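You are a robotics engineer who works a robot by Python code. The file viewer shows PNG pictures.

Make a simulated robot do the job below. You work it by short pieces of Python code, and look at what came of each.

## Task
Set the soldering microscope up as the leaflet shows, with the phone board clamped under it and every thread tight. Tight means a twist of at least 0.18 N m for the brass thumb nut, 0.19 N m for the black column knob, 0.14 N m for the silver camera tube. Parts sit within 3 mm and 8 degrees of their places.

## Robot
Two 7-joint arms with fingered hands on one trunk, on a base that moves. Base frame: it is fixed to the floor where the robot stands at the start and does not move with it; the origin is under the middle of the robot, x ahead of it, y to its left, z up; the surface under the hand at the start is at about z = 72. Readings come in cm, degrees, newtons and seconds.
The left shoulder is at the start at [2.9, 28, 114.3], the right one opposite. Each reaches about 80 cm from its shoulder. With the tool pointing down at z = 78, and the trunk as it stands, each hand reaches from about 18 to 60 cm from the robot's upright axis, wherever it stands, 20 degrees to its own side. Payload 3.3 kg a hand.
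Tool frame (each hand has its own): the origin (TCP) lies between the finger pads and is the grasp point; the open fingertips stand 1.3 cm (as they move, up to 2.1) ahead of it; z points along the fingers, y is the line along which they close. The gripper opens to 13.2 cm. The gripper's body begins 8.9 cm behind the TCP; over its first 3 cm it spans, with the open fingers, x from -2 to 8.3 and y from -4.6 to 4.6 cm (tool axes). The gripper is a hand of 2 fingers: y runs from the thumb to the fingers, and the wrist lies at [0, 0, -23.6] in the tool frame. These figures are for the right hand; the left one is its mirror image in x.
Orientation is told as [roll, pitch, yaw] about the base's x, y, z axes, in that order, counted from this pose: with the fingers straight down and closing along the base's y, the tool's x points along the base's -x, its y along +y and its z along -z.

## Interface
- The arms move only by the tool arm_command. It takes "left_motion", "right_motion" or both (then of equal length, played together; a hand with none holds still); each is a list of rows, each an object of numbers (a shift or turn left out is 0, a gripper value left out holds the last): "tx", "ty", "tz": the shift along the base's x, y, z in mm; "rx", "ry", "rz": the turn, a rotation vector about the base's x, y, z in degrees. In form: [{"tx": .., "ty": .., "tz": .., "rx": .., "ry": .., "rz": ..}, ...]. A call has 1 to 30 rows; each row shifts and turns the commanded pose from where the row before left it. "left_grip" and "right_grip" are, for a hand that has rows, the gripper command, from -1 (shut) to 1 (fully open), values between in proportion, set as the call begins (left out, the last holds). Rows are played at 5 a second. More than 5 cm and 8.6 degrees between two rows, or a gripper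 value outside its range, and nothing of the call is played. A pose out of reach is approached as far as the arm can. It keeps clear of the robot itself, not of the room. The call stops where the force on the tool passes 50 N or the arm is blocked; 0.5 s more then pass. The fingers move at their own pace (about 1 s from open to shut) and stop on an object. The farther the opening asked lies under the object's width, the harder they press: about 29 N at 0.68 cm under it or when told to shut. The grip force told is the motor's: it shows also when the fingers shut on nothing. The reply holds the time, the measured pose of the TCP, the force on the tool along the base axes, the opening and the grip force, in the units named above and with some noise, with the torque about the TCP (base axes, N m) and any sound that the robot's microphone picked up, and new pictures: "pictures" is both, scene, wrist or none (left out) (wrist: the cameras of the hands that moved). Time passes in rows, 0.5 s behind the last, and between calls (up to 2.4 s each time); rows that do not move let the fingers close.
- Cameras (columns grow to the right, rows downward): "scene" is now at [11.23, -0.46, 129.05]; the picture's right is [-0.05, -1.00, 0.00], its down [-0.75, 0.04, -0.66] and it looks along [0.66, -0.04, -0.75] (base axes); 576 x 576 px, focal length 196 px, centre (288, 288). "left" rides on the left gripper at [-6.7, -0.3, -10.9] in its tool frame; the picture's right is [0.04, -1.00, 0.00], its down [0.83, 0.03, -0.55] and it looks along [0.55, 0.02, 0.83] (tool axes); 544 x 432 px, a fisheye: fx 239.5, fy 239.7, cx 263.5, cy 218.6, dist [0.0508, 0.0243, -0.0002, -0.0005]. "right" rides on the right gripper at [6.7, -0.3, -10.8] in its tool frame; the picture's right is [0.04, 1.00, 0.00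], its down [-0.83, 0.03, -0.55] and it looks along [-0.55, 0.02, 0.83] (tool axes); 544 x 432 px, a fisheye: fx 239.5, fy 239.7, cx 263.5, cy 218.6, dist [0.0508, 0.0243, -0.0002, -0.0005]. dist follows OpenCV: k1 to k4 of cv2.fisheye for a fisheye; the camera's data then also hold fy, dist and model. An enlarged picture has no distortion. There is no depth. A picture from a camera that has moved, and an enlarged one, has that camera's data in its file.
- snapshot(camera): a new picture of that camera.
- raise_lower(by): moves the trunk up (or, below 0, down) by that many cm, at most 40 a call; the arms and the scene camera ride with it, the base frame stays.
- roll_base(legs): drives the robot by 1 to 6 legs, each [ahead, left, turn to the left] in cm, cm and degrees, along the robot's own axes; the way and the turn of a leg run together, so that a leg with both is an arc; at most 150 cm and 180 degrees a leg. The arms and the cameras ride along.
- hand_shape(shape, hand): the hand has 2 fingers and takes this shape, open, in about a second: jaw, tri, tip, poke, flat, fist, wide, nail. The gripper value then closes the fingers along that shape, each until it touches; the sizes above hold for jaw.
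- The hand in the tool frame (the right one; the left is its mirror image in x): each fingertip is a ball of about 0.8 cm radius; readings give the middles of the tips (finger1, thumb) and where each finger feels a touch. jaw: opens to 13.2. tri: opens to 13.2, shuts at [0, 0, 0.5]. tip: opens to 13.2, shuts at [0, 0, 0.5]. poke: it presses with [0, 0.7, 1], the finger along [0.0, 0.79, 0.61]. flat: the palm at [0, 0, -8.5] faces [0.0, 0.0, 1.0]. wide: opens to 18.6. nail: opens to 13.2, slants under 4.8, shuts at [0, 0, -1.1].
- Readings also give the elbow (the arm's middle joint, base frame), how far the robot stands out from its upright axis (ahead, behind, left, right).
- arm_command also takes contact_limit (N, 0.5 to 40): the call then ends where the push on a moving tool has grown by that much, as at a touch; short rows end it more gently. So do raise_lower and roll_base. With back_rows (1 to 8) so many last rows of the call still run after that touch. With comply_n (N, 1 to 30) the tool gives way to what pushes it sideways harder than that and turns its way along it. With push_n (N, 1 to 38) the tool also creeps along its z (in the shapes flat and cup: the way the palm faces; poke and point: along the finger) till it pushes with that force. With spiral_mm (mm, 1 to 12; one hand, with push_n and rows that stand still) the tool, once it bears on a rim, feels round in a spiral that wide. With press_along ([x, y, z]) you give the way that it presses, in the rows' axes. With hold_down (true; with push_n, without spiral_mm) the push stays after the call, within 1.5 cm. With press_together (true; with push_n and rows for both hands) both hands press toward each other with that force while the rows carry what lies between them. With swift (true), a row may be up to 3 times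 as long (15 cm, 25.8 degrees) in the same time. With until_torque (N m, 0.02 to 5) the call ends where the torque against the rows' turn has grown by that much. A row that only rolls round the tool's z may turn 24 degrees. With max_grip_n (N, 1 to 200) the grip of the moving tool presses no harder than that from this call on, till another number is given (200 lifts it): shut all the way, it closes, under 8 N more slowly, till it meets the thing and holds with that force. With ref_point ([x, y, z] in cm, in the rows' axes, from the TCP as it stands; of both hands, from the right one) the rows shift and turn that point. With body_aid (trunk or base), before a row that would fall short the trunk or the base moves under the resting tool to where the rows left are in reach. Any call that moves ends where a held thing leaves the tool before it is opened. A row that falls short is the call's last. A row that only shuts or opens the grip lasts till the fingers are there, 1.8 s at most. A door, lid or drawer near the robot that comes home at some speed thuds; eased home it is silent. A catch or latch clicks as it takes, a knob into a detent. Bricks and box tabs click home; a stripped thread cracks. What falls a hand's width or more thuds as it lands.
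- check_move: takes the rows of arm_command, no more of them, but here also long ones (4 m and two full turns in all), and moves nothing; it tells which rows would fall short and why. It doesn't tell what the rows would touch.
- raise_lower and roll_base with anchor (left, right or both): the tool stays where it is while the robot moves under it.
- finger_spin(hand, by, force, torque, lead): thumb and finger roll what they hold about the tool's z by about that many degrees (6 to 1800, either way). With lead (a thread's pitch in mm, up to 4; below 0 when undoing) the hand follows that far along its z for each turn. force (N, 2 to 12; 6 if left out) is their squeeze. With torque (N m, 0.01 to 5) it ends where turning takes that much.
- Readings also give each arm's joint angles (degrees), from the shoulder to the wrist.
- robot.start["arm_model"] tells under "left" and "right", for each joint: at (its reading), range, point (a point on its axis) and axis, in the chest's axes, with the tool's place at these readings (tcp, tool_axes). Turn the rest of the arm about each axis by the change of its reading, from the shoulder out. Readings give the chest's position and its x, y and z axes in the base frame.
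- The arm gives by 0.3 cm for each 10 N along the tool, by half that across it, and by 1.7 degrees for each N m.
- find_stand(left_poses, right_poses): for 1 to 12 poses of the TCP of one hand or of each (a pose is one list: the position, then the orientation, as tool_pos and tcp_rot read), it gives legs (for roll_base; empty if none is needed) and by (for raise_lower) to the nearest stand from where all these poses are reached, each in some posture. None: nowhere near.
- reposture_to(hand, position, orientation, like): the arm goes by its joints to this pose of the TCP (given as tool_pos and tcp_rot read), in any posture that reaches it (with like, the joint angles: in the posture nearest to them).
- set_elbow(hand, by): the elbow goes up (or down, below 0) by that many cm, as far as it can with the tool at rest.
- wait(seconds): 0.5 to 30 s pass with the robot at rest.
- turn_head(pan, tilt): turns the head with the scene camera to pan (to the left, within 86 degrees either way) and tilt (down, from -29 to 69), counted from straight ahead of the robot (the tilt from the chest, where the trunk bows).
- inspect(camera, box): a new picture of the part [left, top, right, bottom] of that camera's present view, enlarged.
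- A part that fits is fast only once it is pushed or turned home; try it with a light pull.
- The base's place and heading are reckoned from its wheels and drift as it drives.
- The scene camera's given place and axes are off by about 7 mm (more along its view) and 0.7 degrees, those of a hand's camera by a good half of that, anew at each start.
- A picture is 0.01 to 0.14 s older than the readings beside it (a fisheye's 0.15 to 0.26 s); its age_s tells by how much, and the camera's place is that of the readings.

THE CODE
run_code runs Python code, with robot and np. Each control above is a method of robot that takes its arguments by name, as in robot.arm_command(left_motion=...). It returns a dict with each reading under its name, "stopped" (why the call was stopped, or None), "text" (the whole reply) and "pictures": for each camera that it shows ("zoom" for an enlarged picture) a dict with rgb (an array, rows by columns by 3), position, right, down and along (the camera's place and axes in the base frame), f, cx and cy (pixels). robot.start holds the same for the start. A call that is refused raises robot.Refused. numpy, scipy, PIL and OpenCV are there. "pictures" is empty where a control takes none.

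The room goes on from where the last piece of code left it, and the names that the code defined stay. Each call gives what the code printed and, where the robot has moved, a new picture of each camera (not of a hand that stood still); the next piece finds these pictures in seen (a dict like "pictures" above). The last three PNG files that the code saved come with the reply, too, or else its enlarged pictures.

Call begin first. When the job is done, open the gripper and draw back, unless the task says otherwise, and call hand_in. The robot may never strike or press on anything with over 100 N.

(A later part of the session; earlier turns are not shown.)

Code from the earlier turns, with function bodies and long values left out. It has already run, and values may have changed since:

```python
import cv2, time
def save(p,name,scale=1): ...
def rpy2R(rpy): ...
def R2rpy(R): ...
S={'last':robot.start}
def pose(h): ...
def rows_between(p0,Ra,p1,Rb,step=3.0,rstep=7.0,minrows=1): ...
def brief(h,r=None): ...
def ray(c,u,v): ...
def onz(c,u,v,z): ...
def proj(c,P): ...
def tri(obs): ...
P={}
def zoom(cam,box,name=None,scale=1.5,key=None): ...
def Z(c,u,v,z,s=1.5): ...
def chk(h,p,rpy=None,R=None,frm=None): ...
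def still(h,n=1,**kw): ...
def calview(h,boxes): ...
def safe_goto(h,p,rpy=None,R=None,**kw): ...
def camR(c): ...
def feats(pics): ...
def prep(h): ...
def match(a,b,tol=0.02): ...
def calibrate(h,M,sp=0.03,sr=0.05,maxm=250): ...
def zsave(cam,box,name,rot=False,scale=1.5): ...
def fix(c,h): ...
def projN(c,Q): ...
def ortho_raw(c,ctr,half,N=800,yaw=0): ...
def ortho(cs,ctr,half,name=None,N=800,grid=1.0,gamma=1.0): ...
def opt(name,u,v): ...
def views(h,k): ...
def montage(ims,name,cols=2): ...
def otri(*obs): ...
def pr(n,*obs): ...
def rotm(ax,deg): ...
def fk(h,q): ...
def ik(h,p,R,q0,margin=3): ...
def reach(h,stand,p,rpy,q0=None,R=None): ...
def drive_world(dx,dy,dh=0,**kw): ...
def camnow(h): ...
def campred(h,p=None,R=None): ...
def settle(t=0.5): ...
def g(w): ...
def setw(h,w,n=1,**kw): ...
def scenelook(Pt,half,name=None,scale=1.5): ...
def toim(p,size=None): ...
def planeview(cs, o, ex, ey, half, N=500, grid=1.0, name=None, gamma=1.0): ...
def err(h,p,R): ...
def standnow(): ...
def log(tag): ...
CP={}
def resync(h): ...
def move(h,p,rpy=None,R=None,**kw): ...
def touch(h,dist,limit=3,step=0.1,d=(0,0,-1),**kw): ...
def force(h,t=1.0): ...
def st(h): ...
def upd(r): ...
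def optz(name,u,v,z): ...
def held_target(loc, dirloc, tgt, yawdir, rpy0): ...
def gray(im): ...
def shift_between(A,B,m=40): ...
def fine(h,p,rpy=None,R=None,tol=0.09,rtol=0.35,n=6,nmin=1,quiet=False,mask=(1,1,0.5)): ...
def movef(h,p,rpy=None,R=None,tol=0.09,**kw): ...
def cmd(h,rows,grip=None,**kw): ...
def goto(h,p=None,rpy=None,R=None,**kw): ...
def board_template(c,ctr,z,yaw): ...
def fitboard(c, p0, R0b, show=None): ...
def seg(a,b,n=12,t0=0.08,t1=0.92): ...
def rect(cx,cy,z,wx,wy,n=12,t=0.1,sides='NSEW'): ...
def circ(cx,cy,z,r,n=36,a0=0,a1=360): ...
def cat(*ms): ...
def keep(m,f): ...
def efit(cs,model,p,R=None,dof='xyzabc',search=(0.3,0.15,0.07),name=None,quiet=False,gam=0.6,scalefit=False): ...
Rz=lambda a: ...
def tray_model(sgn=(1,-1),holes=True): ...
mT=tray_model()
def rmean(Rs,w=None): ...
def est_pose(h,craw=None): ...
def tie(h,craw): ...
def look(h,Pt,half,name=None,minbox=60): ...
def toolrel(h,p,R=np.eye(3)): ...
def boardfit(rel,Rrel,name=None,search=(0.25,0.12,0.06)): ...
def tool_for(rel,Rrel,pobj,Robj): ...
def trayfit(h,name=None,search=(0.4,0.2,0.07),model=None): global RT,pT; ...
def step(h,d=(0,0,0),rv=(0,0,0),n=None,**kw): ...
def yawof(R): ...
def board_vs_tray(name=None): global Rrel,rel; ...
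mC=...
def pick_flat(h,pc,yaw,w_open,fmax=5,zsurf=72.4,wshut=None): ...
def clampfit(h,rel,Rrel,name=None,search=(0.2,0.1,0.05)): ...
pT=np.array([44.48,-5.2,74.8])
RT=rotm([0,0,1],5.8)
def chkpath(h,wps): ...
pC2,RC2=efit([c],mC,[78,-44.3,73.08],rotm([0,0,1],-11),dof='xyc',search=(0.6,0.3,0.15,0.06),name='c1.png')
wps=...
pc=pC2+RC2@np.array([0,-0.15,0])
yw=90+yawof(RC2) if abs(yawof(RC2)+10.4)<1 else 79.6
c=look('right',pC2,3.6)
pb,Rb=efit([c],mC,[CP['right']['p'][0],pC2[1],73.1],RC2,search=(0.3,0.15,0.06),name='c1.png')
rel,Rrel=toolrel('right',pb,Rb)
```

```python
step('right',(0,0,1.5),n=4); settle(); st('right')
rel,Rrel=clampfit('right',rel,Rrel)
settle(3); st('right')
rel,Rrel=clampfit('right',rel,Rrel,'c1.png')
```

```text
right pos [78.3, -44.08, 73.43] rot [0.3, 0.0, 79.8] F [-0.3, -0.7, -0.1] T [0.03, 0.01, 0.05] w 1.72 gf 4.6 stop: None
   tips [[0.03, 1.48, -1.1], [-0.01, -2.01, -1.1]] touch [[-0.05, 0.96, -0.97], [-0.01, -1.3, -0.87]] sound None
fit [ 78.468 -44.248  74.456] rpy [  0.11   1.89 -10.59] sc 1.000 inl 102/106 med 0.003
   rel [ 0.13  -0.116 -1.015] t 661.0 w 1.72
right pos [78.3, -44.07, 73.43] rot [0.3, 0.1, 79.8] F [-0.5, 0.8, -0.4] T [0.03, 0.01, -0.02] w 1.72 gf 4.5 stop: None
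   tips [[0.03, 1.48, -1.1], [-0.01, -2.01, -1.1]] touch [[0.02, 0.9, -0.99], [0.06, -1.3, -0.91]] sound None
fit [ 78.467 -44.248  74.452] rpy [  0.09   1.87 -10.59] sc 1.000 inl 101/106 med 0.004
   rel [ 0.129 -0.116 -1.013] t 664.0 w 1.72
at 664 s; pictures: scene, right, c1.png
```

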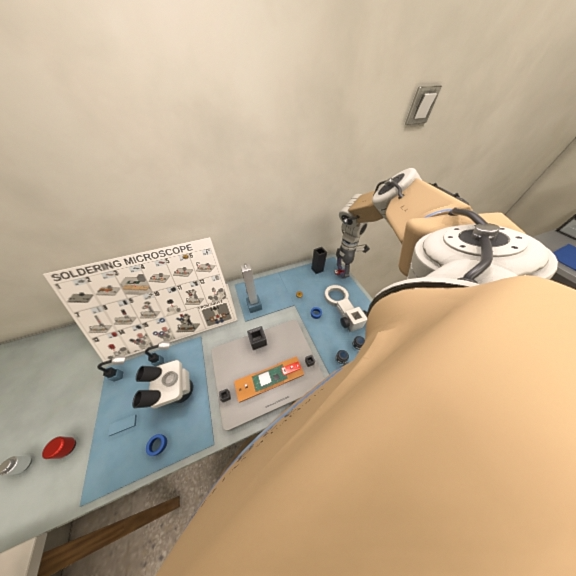

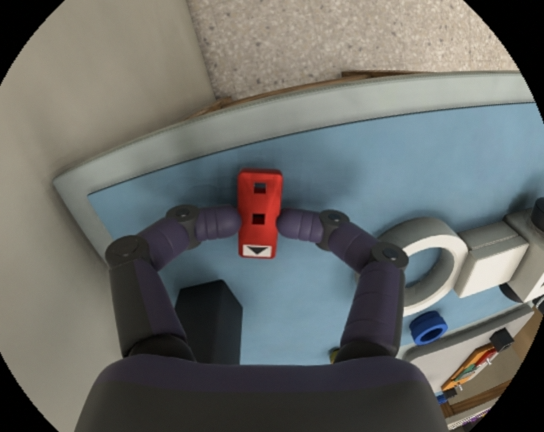

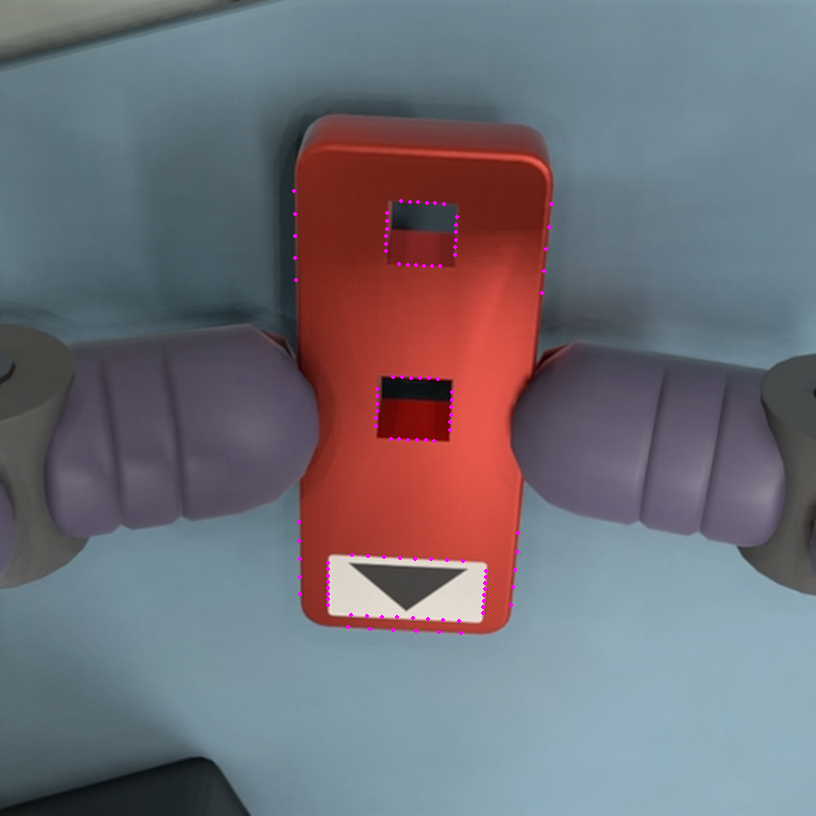

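```python
def path(h,wps,step=1.5,rstep=6,**kw):
    n,t=chkpath(h,wps)
    if not t.startswith('every row'): print(t[:500]); raise RuntimeError('unreachable')
    p0,Ra=CP[h]['p'],CP[h]['R']; rows=[]
    for p,rpy in wps:
        Rb=rpy2R(rpy) if np.ndim(rpy)==1 else rpy
        rows+=rows_between(p0,Ra,p,Rb,step,rstep,1); p0,Ra=np.array(p,float),Rb
    for i in range(0,len(rows),30):
        r=cmd(h,rows[i:i+30],**kw)
        if r['stopped']: brief(h); raise RuntimeError('stopped '+str(r['stopped']))
    e=np.linalg.norm(pose(h)[0]-p0)
    if e>0.65: print(r['text'][-300:]); raise RuntimeError('short %.2f'%e)
    return r
step('right',(0,0,4),n=6)
path('right',[([71,-42,78.5],[0,0,85]),([64,-24,79],[0,0,140])]); settle(); st('right')
rel,Rrel=clampfit('right',rel,Rrel,'c1.png')
```

```text
right pos [64.01, -23.94, 79.12] rot [0.1, -0.1, 139.6] F [0.8, -0.4, 0.5] T [0.0, 0.03, -0.05] w 1.57 gf 5.2 stop: None
   tips [[0.03, 1.43, -1.16], [0.04, -1.82, -1.23]] touch [[-0.2, 0.93, -0.35], [-0.31, -1.27, -0.42]] sound None
fit [ 64.067 -23.774  79.731] rpy [-1.65 -1.24 49.99] sc 1.000 inl 73/106 med 0.006
   rel [-0.081 -0.083 -0.587] t 670.5 w 1.57
at 671 s; pictures: scene, right, c1.png
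```

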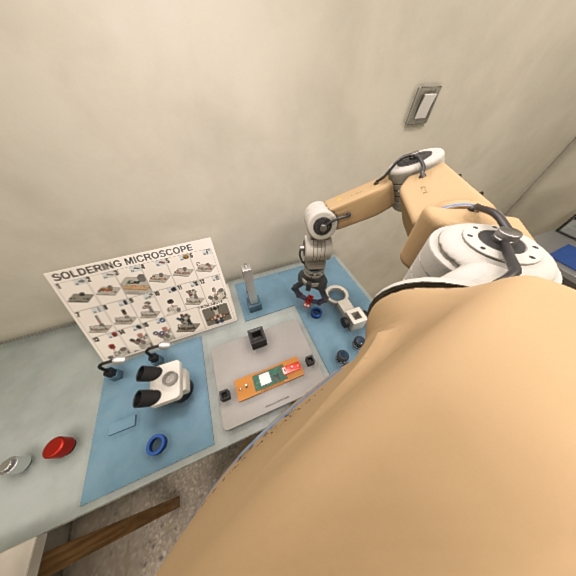

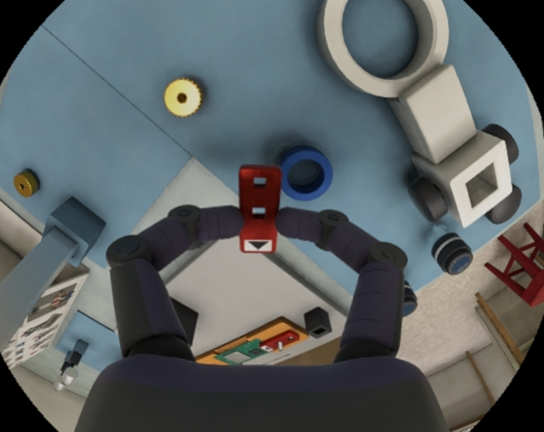

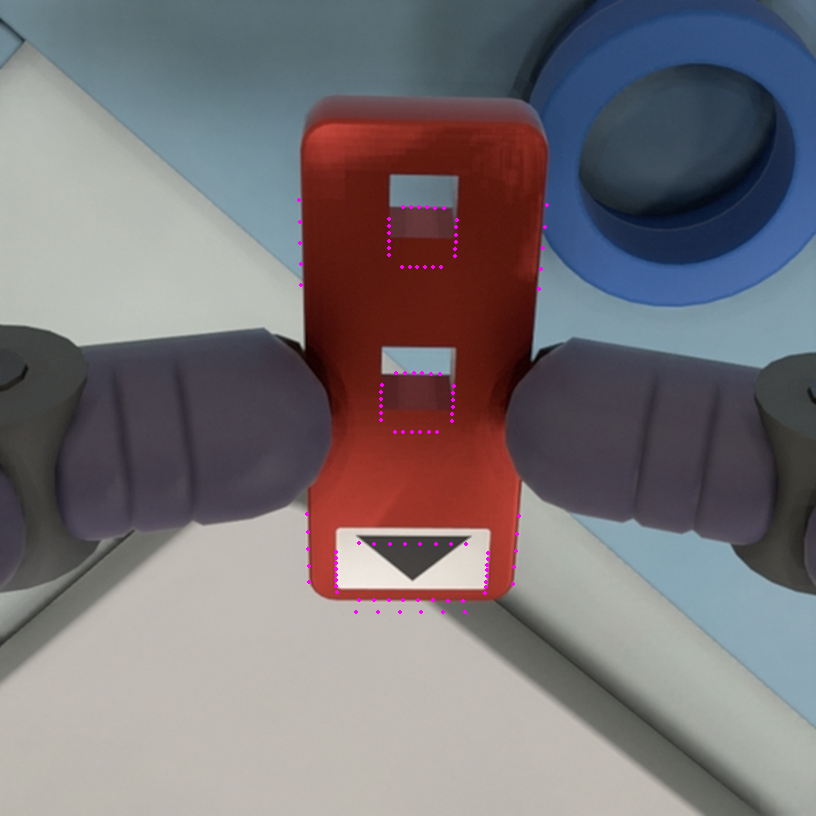

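```python
def clampfit2(h,c,name=None,relx=0.13):
    p,R=c['tool']; best=None
    R0=np.array([[0.0,-1,0],[-1,0,0],[0,0,-1.]])
    for dz in (-1.0,-0.8,-0.6,-0.4):
        for dx in (-0.15,0,0.15):
            pb,Rb=efit([c],mC,p+R@np.array([relx+dx,-0.08,dz]),R@R0,search=(0.15,0.08,0.04),quiet=True)
            sc=escore(c,mC,pb,Rb)
            if best is None or sc>best[0]: best=(sc,pb,Rb)
    pb,Rb=efit([c],mC,best[1],best[2],search=(0.05,0.04),name=name)
    a,b=R.T@(pb-p),R.T@Rb; print('   rel',a); return a,b,pb,Rb
def escore(c,model,p,R):
    im=cv2.GaussianBlur((np.asarray(c['rgb']).astype(np.float32)/255)**0.6,(0,0),1.0)
    X,Tn=model; W=p+X@R.T; uv=projN(c,W); t=projN(c,W+0.01*Tn@R.T)-uv; t/=np.linalg.norm(t,axis=1)[:,None]+1e-12; nr=np.c_[-t[:,1],t[:,0]]
    f=lambda q: cv2.remap(im,q[None,:,0].astype(np.float32),q[None,:,1].astype(np.float32),cv2.INTER_LINEAR)[0]
    gr=np.linalg.norm(f(uv+nr)-f(uv-nr),axis=1); return np.mean(np.minimum(gr,0.06))
p,R=pose('right'); c=look('right',p+R@np.array([0.1,0,-0.7]),3.6)
rel,Rrel,_,_=clampfit2('right',c,'c0.png')
path('right',[([56,-14,80.5],[0,0,200]),([47,-2,80.5],[0,0,255]),([43.9,1.5,79.0],[0,0,275.8])],step=1.2,rstep=5); settle(); st('right')
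p,R=pose('right'); c=look('right',p+R@np.array([0.1,0,-0.7]),3.6)
rel,Rrel,pb,Rb=clampfit2('right',c,'c1.png')
cs=[look('right',pT+RT@np.array([0,y,0]),4.3) for y in (6.8,-6.8)]
pT2,RT2=efit(cs,mT,pT,RT,dof='xyc',search=(0.5,0.25,0.1,0.05),name='t.png')
```

```text
fit [ 64.239 -23.919  79.653] rpy [ 1.42 -1.58 49.92] sc 1.000 inl 106/106 med 0.004
   rel [ 0.144 -0.084 -0.508]
right pos [43.68, 1.2, 78.96] rot [-0.2, 0.0, -84.3] F [-0.8, 0.2, -0.4] T [0.02, -0.01, 0.0] w 1.57 gf 4.7 stop: None
   tips [[0.03, 1.43, -1.16], [0.04, -1.82, -1.23]] touch [[-0.2, 0.86, -0.41], [-0.24, -1.32, -0.34]] sound None
fit [43.679  1.4   79.413] rpy [   1.95   -2.65 -174.  ] sc 1.000 inl 106/106 med 0.004
   rel [ 0.147 -0.087 -0.503]
fit [44.596 -5.122 74.8  ] rpy [0.   0.   5.56] sc 1.000 inl 54/152 med 0.007
at 679 s; pictures: scene, right, c0.png, c1.png, t.png
```

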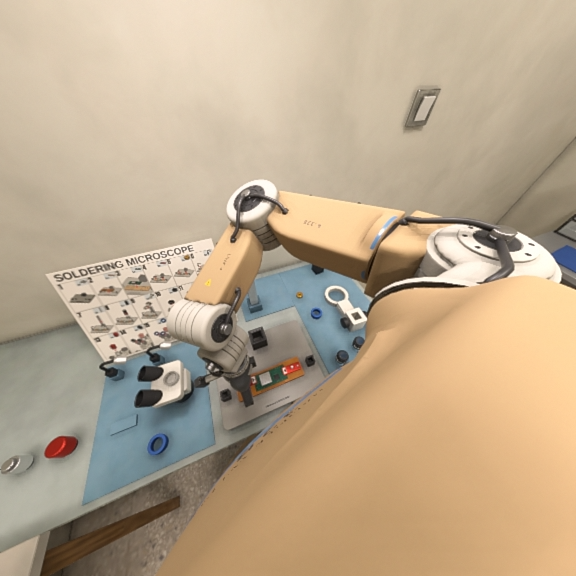

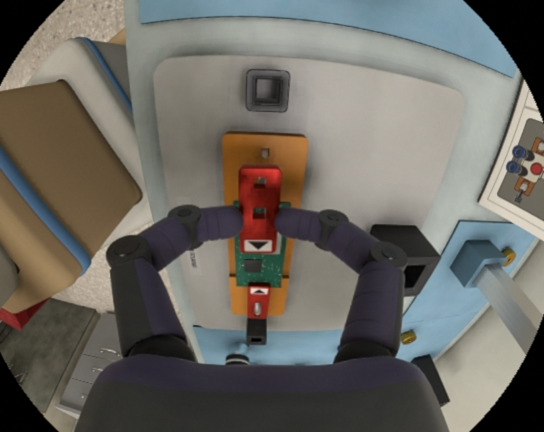

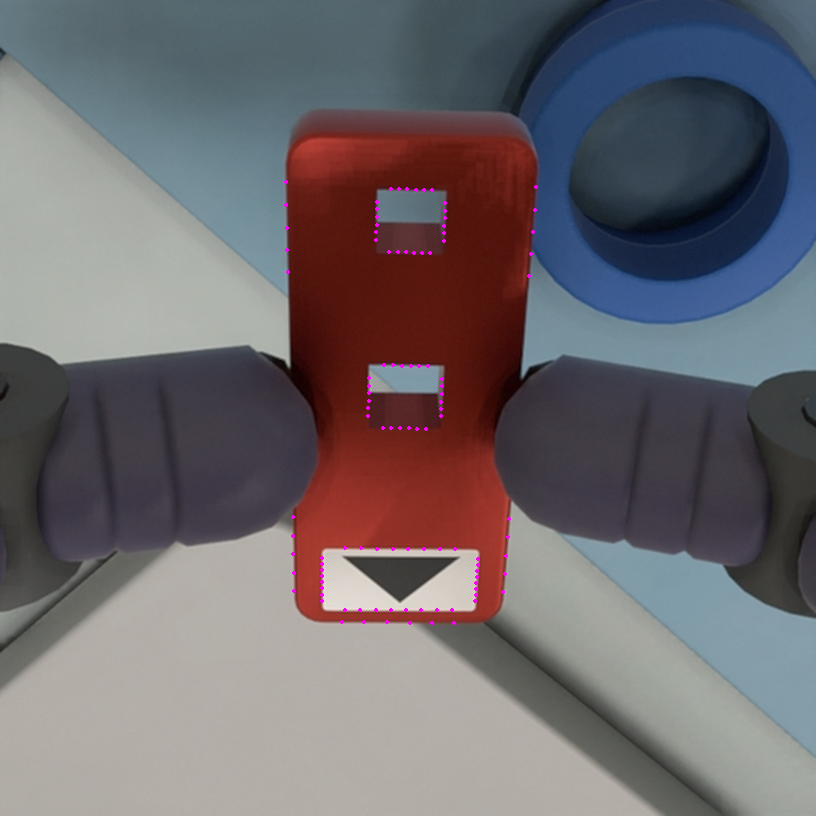

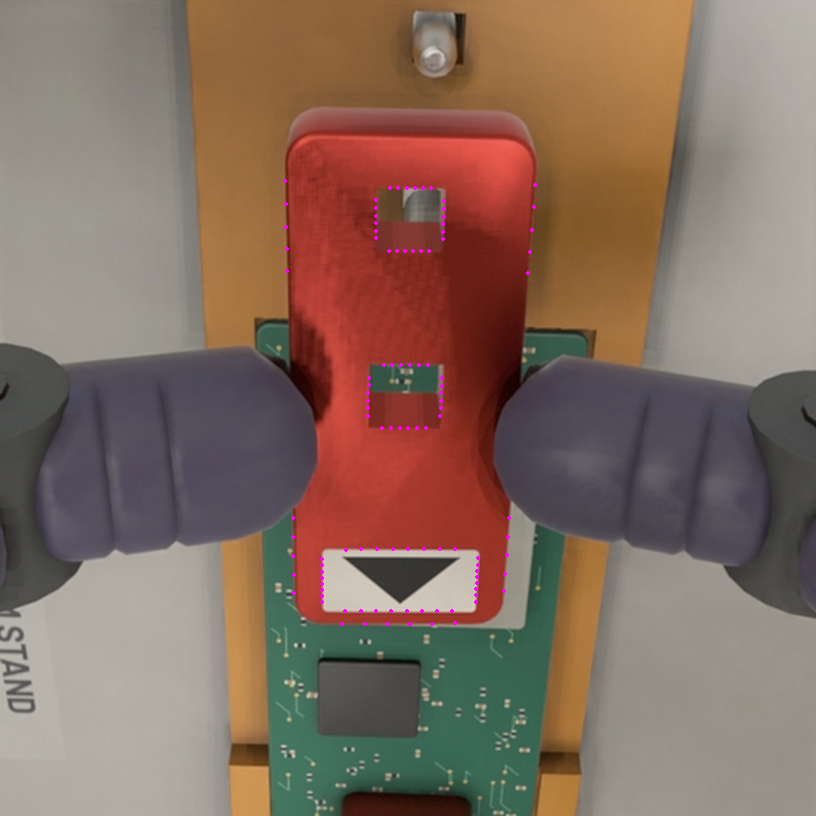

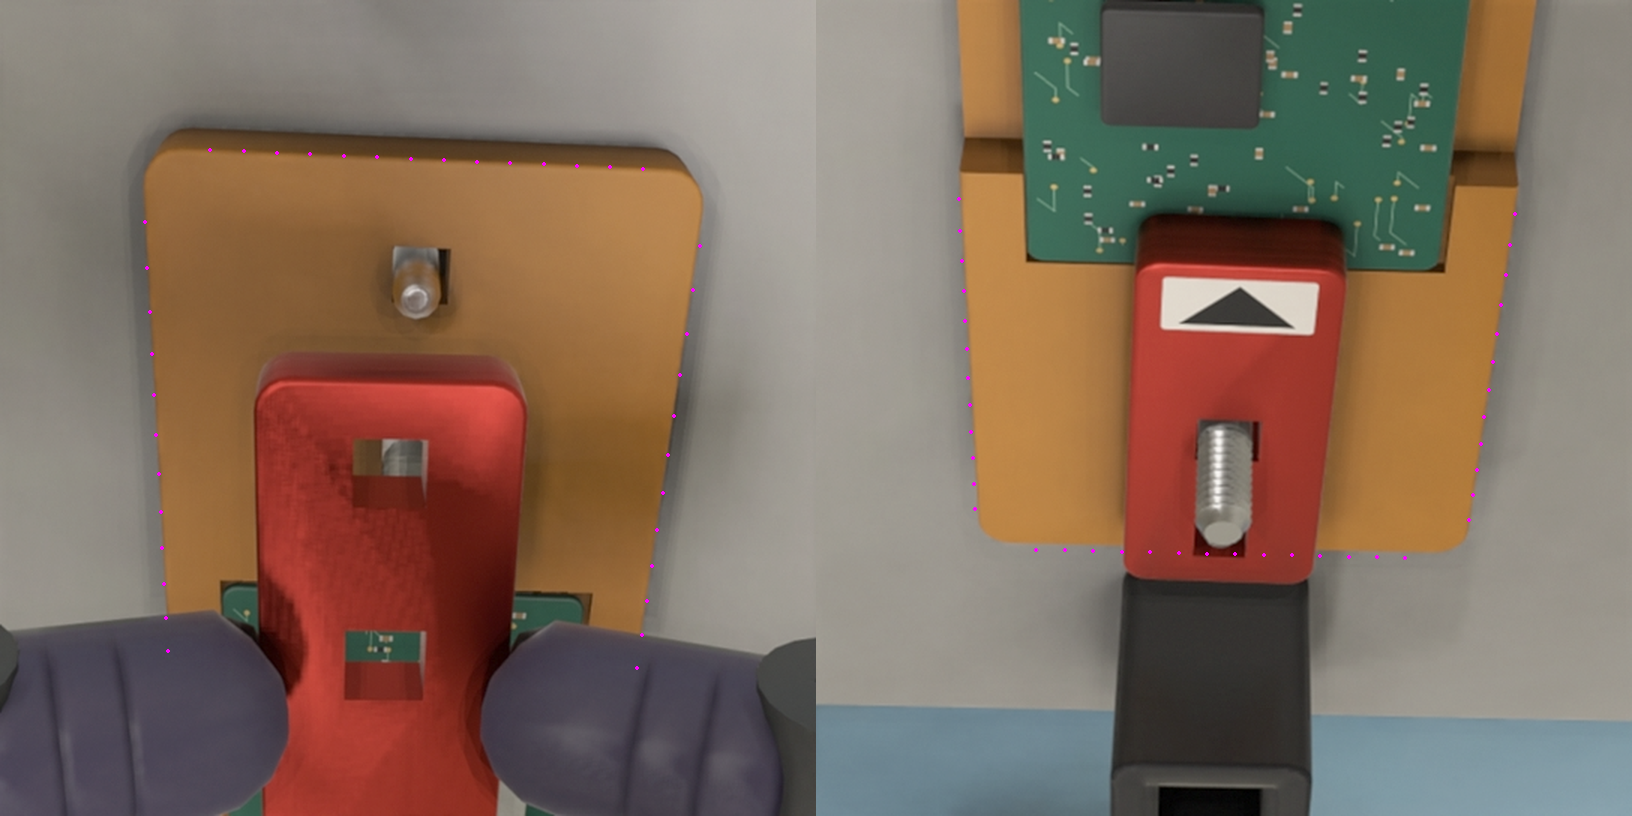

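```python
pT,RT=efit(cs,mT,pT2,RT2,dof='xyzc',search=(0.2,0.1,0.05))
def onplane(c,uv816,z):
    k=c['rgb'].shape[1]/816; u=(uv816[0]+0.5)*k-0.5; v=(uv816[1]+0.5)*k-0.5
    d=c['along']+c['right']*(u-c['cx'])/c['f']+c['down']*(v-c['cy'])/c['f']
    return c['position']+d*(z-c['position'][2])/d[2]
print('pin by tip',onplane(c,(433,57),pT[2]+0.7),'pin by tray',pT+RT@np.array([-0.05,8.56,0]))
studL=pT+RT@np.array([-0.05,6.77,0]); print(studL)
Rgoal=RT@rotm([0,0,1],180)
pt,Rt=tool_for(rel,Rrel,[studL[0],studL[1],pT[2]+2.85],Rgoal); print(pt,R2rpy(Rt))
goto('right',pt,R=Rt,step=0.4,rstep=1,contact_limit=2.5); settle()
p,R=pose('right'); c=look('right',p+R@np.array([1.2,0,0]),4.5)
rel,Rrel,pb,Rb=clampfit2('right',c,'c1.png')
pT2,RT2=efit([c],mT,pT,RT,dof='xyc',search=(0.2,0.1,0.05)); print('stud',pT2+RT2@np.array([-0.05,6.77,0]),'hole bottom',pb-Rb[:,2]*0.67)
```

```text
fit [44.599 -5.143 74.705] rpy [0.   0.   5.64] sc 1.000 inl 68/152 med 0.002
pin by tip [43.694  3.353 75.405] pin by tray [43.709  3.371 74.705]
[43.885  1.589 74.705]
[44.004  1.47  77.051] [  2.469   1.978 -84.633]
right pos [43.95, 1.42, 77.26] rot [2.7, 1.9, -84.8] F [0.2, 0.1, 0.4] T [0.0, 0.0, 0.02] w 1.57 gf 5.0 stop: None
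fit [43.869  1.587 77.662] rpy [   0.4     0.98 -174.41] sc 1.000 inl 93/106 med 0.004
   rel [ 0.121 -0.093 -0.457]
fit [44.709 -5.178 74.705] rpy [0.   0.   5.67] sc 1.000 inl 32/76 med 0.005
stud [43.99   1.554 74.705] hole bottom [43.881  1.583 76.992]
at 681 s; pictures: scene, right, c1.png
```

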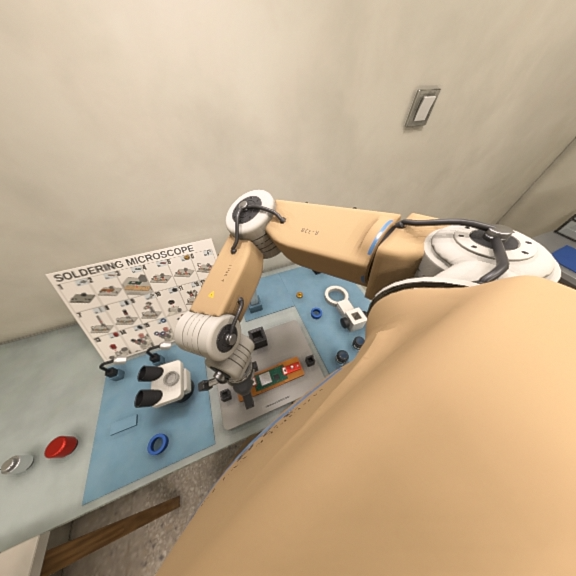

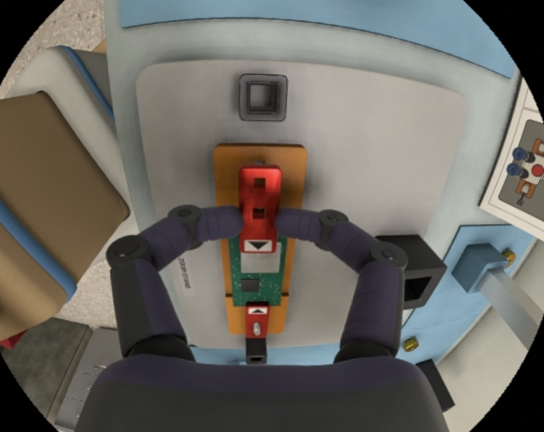

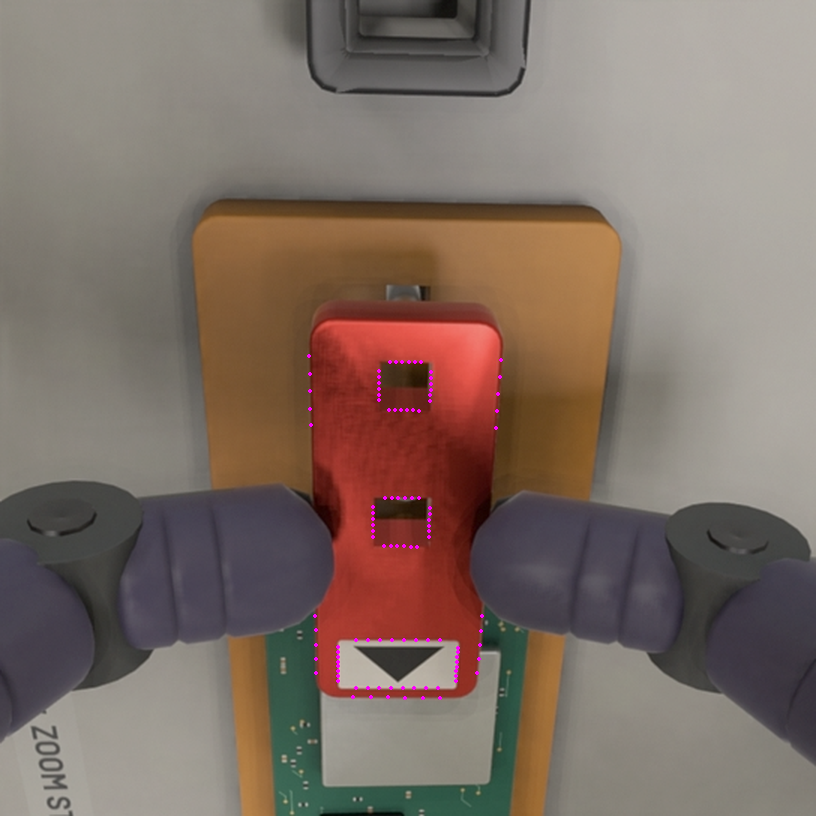

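```python
cmd('right',[dict(tx=1.1,ty=-0.2,tz=-1.5),dict(tx=0)])
r=cmd('right',[dict(tz=-1.0)]*24,contact_limit=2.5); st('right'); settle()
p,R=pose('right'); c=look('right',p+R@np.array([0.8,0,0]),4.0)
rel,Rrel,pb,Rb=clampfit2('right',c,'c1.png')
pT2,RT2=efit([c],mT,pT,RT,dof='xyc',search=(0.2,0.1,0.05)); print('stud',pT2+RT2@np.array([-0.05,6.77,0]),'hole bottom',pb-Rb[:,2]*0.67)
```

```text
right pos [44.07, 1.5, 75.7] rot [2.6, 1.9, -84.7] F [0.6, -0.7, 0.0] T [0.01, 0.0, -0.02] w 1.48 gf 4.6 stop: stopped in row 15 (right hand): the force on the tool changed by as much as was asked; the commanded pose now lies on the row's line, as far along as the tool got
   tips [[0.06, 1.37, -1.01], [0.04, -1.82, -1.23]] touch [[-0.07, 0.87, -0.31], [-0.1, -1.34, -0.42]] sound None
fit [44.018  1.643 76.218] rpy [   0.12   -0.97 -174.43] sc 1.000 inl 92/106 med 0.004
   rel [ 0.138 -0.038 -0.503]
fit [44.721 -5.155 74.705] rpy [0.   0.   5.71] sc 1.000 inl 28/76 med 0.004
stud [43.998  1.577 74.705] hole bottom [44.006  1.64  75.548]
at 685 s; pictures: scene, right, c1.png
```

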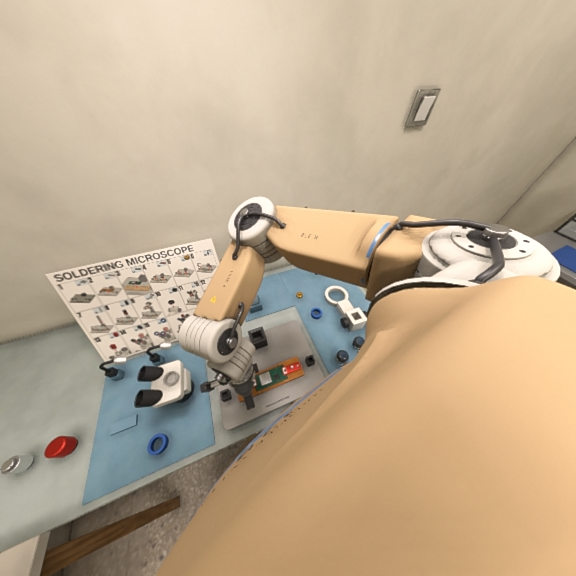

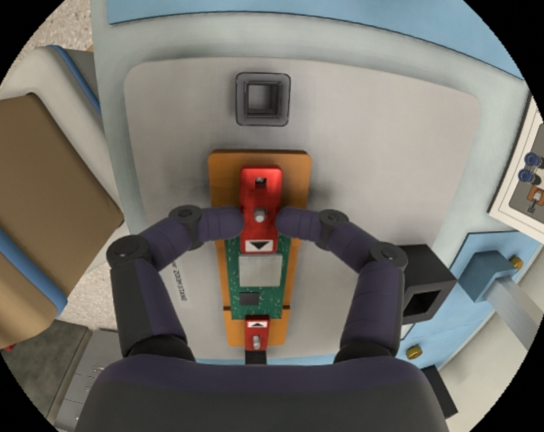

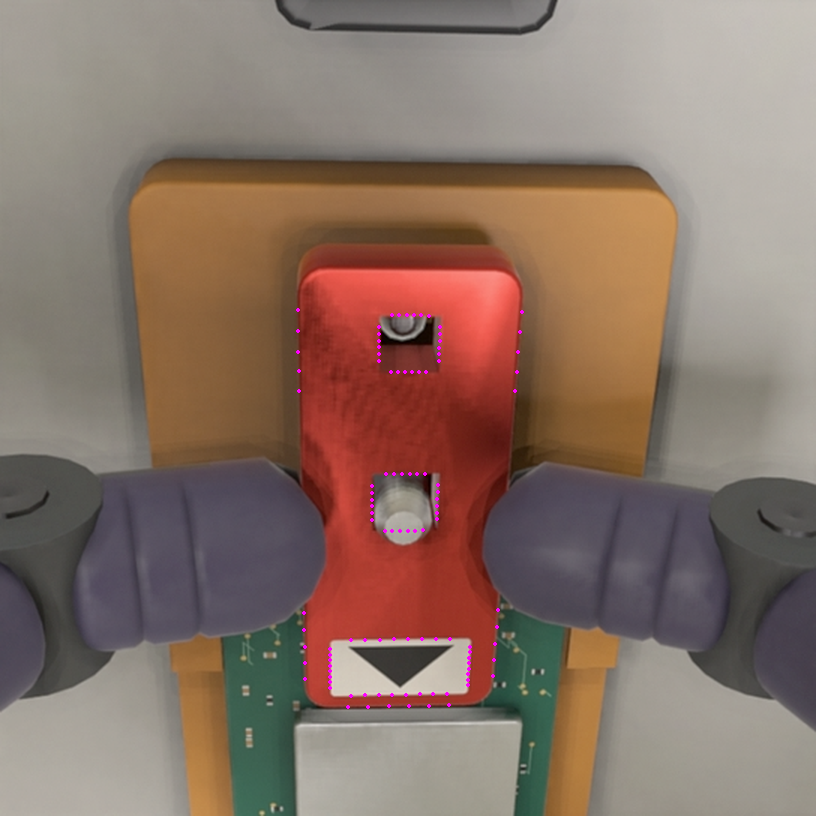

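```python
r=cmd('right',[dict(tx=-0.25,ty=-0.2,tz=-0.8)]*2+[dict(tz=-0.8)]*7,contact_limit=3.0); st('right'); settle()
p,R=pose('right'); c=look('right',p+R@np.array([0.8,0,0]),4.0)
rel,Rrel,pb,Rb=clampfit2('right',c,'c0.png')
if pb[2]-pT[2]<1.15:
    setw('right',3.0,3)
    step('right',(0,0,2.0),n=4)
    move('right',[43.9,1.5,80],[0,0,-84.2],step=1.0); settle()
    c=look('right',[44,1.6,75.5],4)
    pb,Rb=efit([c],mC,[44,1.6,75.45],Rgoal,search=(0.25,0.12,0.05),name='c1.png')
```

```text
right pos [44.06, 1.49, 75.73] rot [2.6, 1.9, -84.7] F [-0.1, -0.6, 1.5] T [0.02, 0.02, -0.01] w 1.47 gf 4.9 stop: stopped in row 4 (right hand): the force on the tool changed by as much as was asked; the commanded pose now lies on the row's line, as far along as the tool got
   tips [[0.01, 1.35, -1.0], [0.1, -1.73, -1.14]] touch [[-0.19, 0.92, -0.44], [-0.08, -1.24, -0.24]] sound None
fit [43.945  1.613 76.164] rpy [   1.42    3.54 -174.54] sc 1.000 inl 90/106 med 0.006
   rel [ 0.121 -0.104 -0.425]
at 687 s; pictures: scene, c0.png
```

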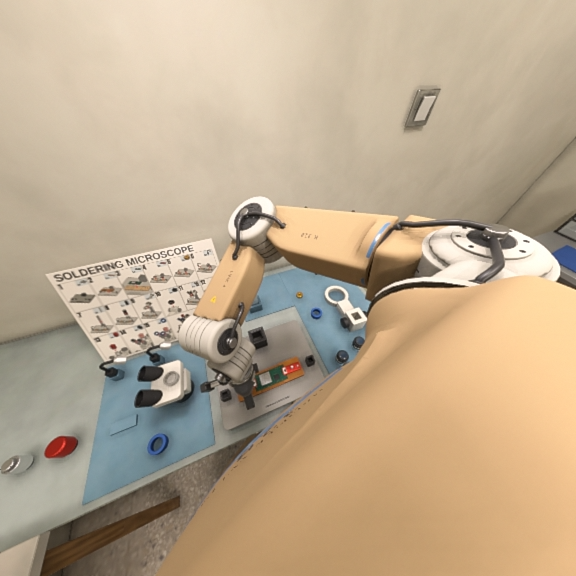

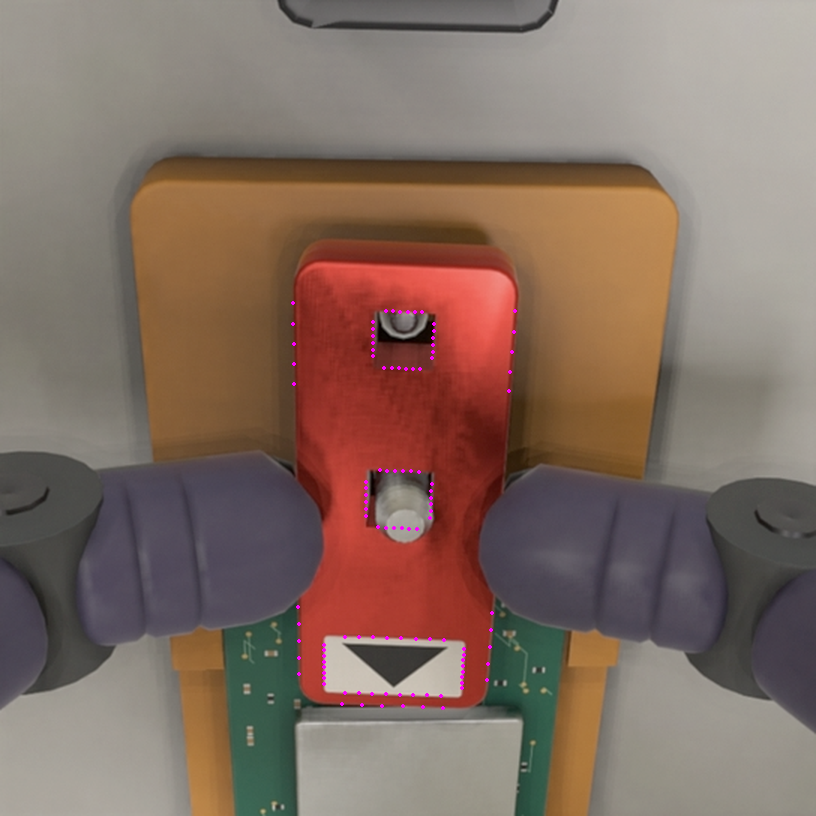

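```python
print('studdiff',(pb-Rb[:,2]*0.67))
cmd('right',[dict(tx=0.5,tz=1.0),dict(tx=0)]); settle()
p,R=pose('right'); c=look('right',p+R@np.array([0.3,0,0]),2.4,'c0.png')
r=cmd('right',[dict(tz=-0.8)]*11,contact_limit=3.0); st('right'); settle()
p,R=pose('right'); c=look('right',p+R@np.array([0.8,0,0]),4.0)
rel,Rrel,pb,Rb=clampfit2('right',c,'c1.png')
```

```text
studdiff [43.988  1.6   75.496]
right pos [44.01, 1.38, 75.05] rot [2.6, 1.9, -84.7] F [-0.3, -0.5, 0.6] T [-0.01, 0.03, 0.03] w 1.41 gf 5.2 stop: stopped in row 11 (right hand): the force on the tool changed by as much as was asked; the commanded pose now lies on the row's line, as far along as the tool got
   tips [[0.05, 1.33, -1.0], [0.1, -1.73, -1.14]] touch [[-0.08, 0.85, -0.18], [-0.11, -1.28, -0.32]] sound None
fit [43.954  1.552 75.521] rpy [   0.19    0.16 -174.43] sc 1.000 inl 101/106 med 0.004
   rel [ 0.151 -0.035 -0.466]
at 691 s; pictures: scene, right, c0.png, c1.png
```

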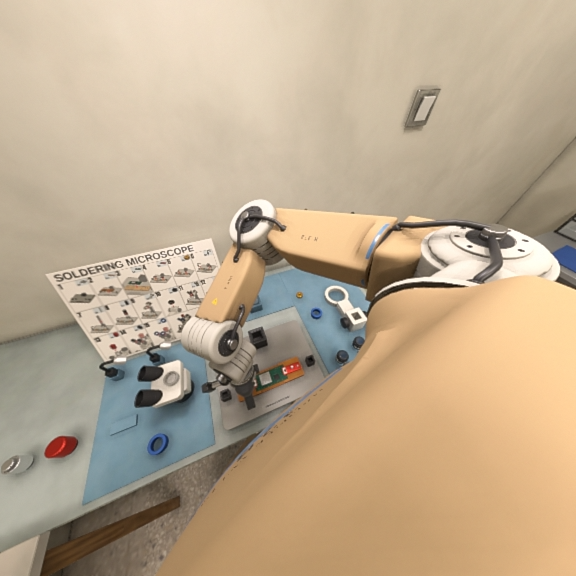

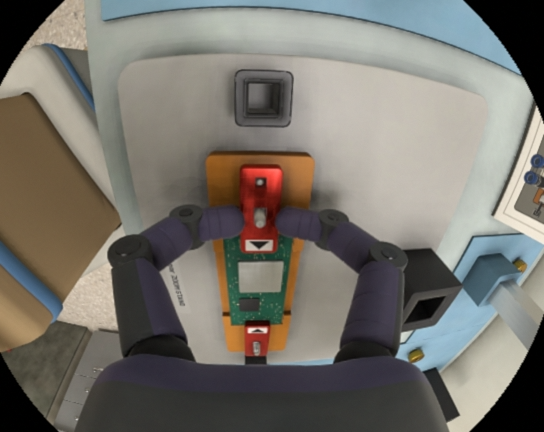

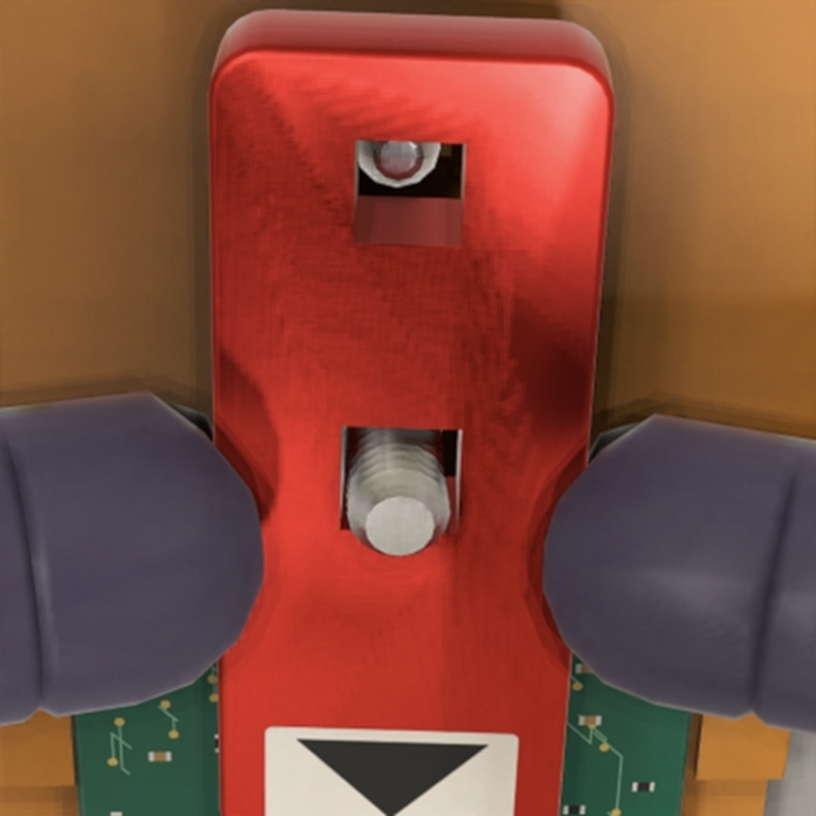

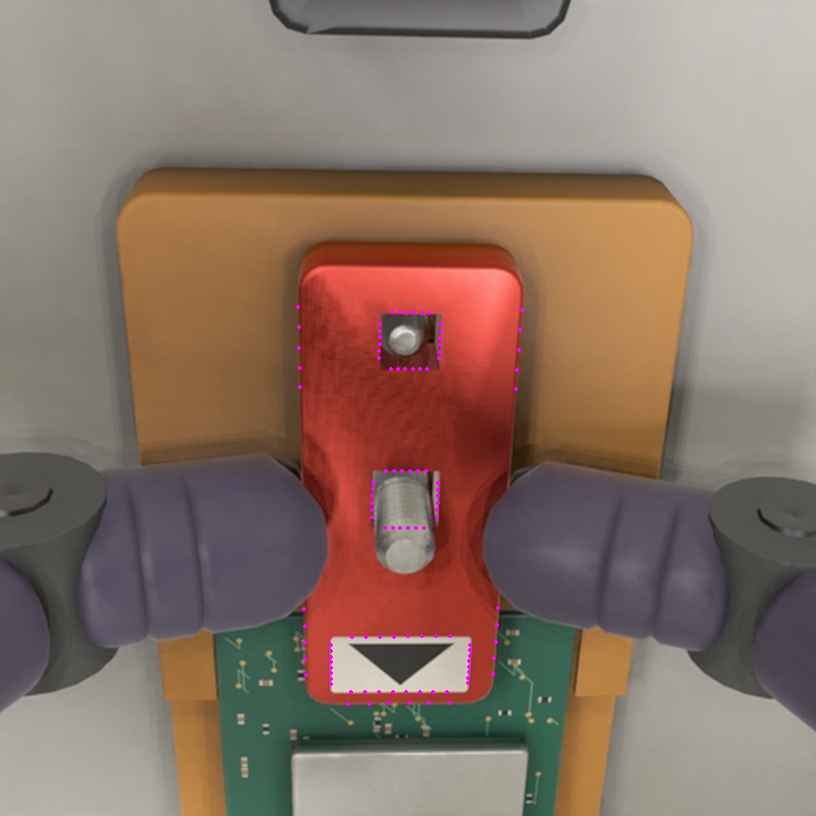

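```python
setw('right',3.0,3)
step('right',(0,0,2.0),n=4)
move('right',[43.9,1.5,80],[0,0,-84.2],step=1.0); settle()
c=look('right',[44,1.6,75.5],4)
pb,Rb=efit([c],mC,[44,1.6,75.45],Rgoal,search=(0.25,0.12,0.05),name='c1.png')
import glob,os
print(sorted(glob.glob('*.png'),key=os.path.getmtime)[:60]); print(list(P.keys()))
```

```text
fit [43.929  1.643 75.505] rpy [   0.71    0.33 -174.35] sc 1.000 inl 95/106 med 0.006
['b.png', 'c.png', 'z0.png', 'z1.png', 'z2.png', 'r2.png', 'r3.png', 's2.png', 's3.png', 'l2.png', 'l3.png', 'o3.png', 'm2.png', 'l1.png', 'a.png', 'm1.png', 's1.png', 'o1.png', 'o2.png', 'r1.png', 'f1.png', 'f2.png', 't.png', 'c0.png', 'c1.png']
['r_a', 'r_b', 'r_c', 's_a', 's_b', 's_c', 'tmp', 'l1.png', 'l2.png', 'l3.png', 'r1.png', 's1.png', 'c1.png', 'c0.png']
at 696 s; pictures: scene, right, c1.png
```

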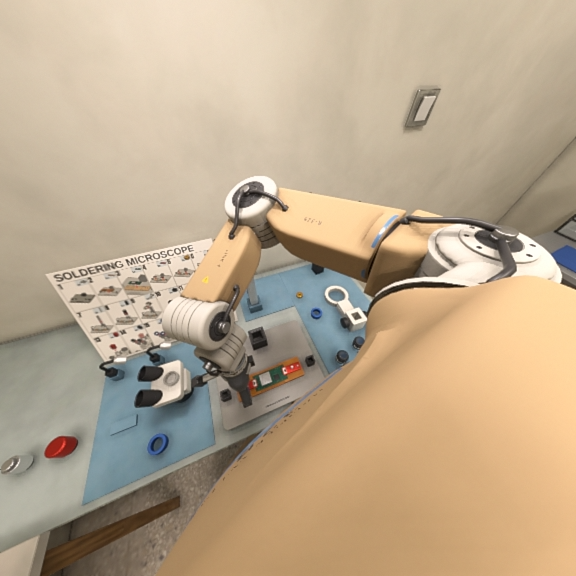

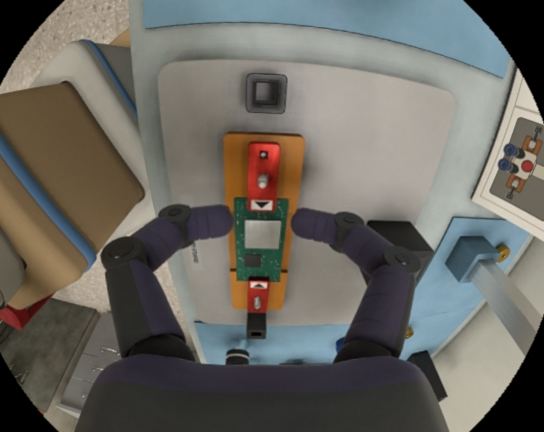

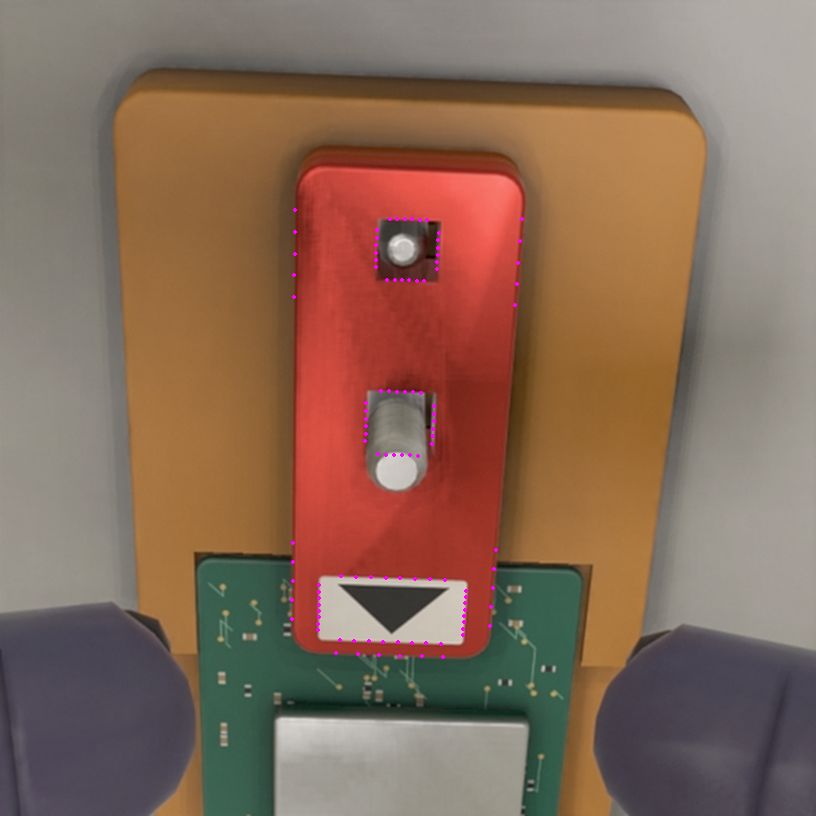

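```python
path('right',[([47,-2,82],[0,0,255]),([56,-14,82],[0,0,200]),([64,-22,81],[0,0,140]),([72,-24,79],[0,0,96])],step=3,rstep=8); settle()
c=look('right',[72.2,-23.3,73.5],2.5,'c1.png'); cn1=c
r=upd(robot.turn_head(pan=-12,tilt=35))
save(r['pictures']['scene'],'s1.png',1.5)
```

```text
at 703 s; pictures: scene, right, c1.png, s1.png
```

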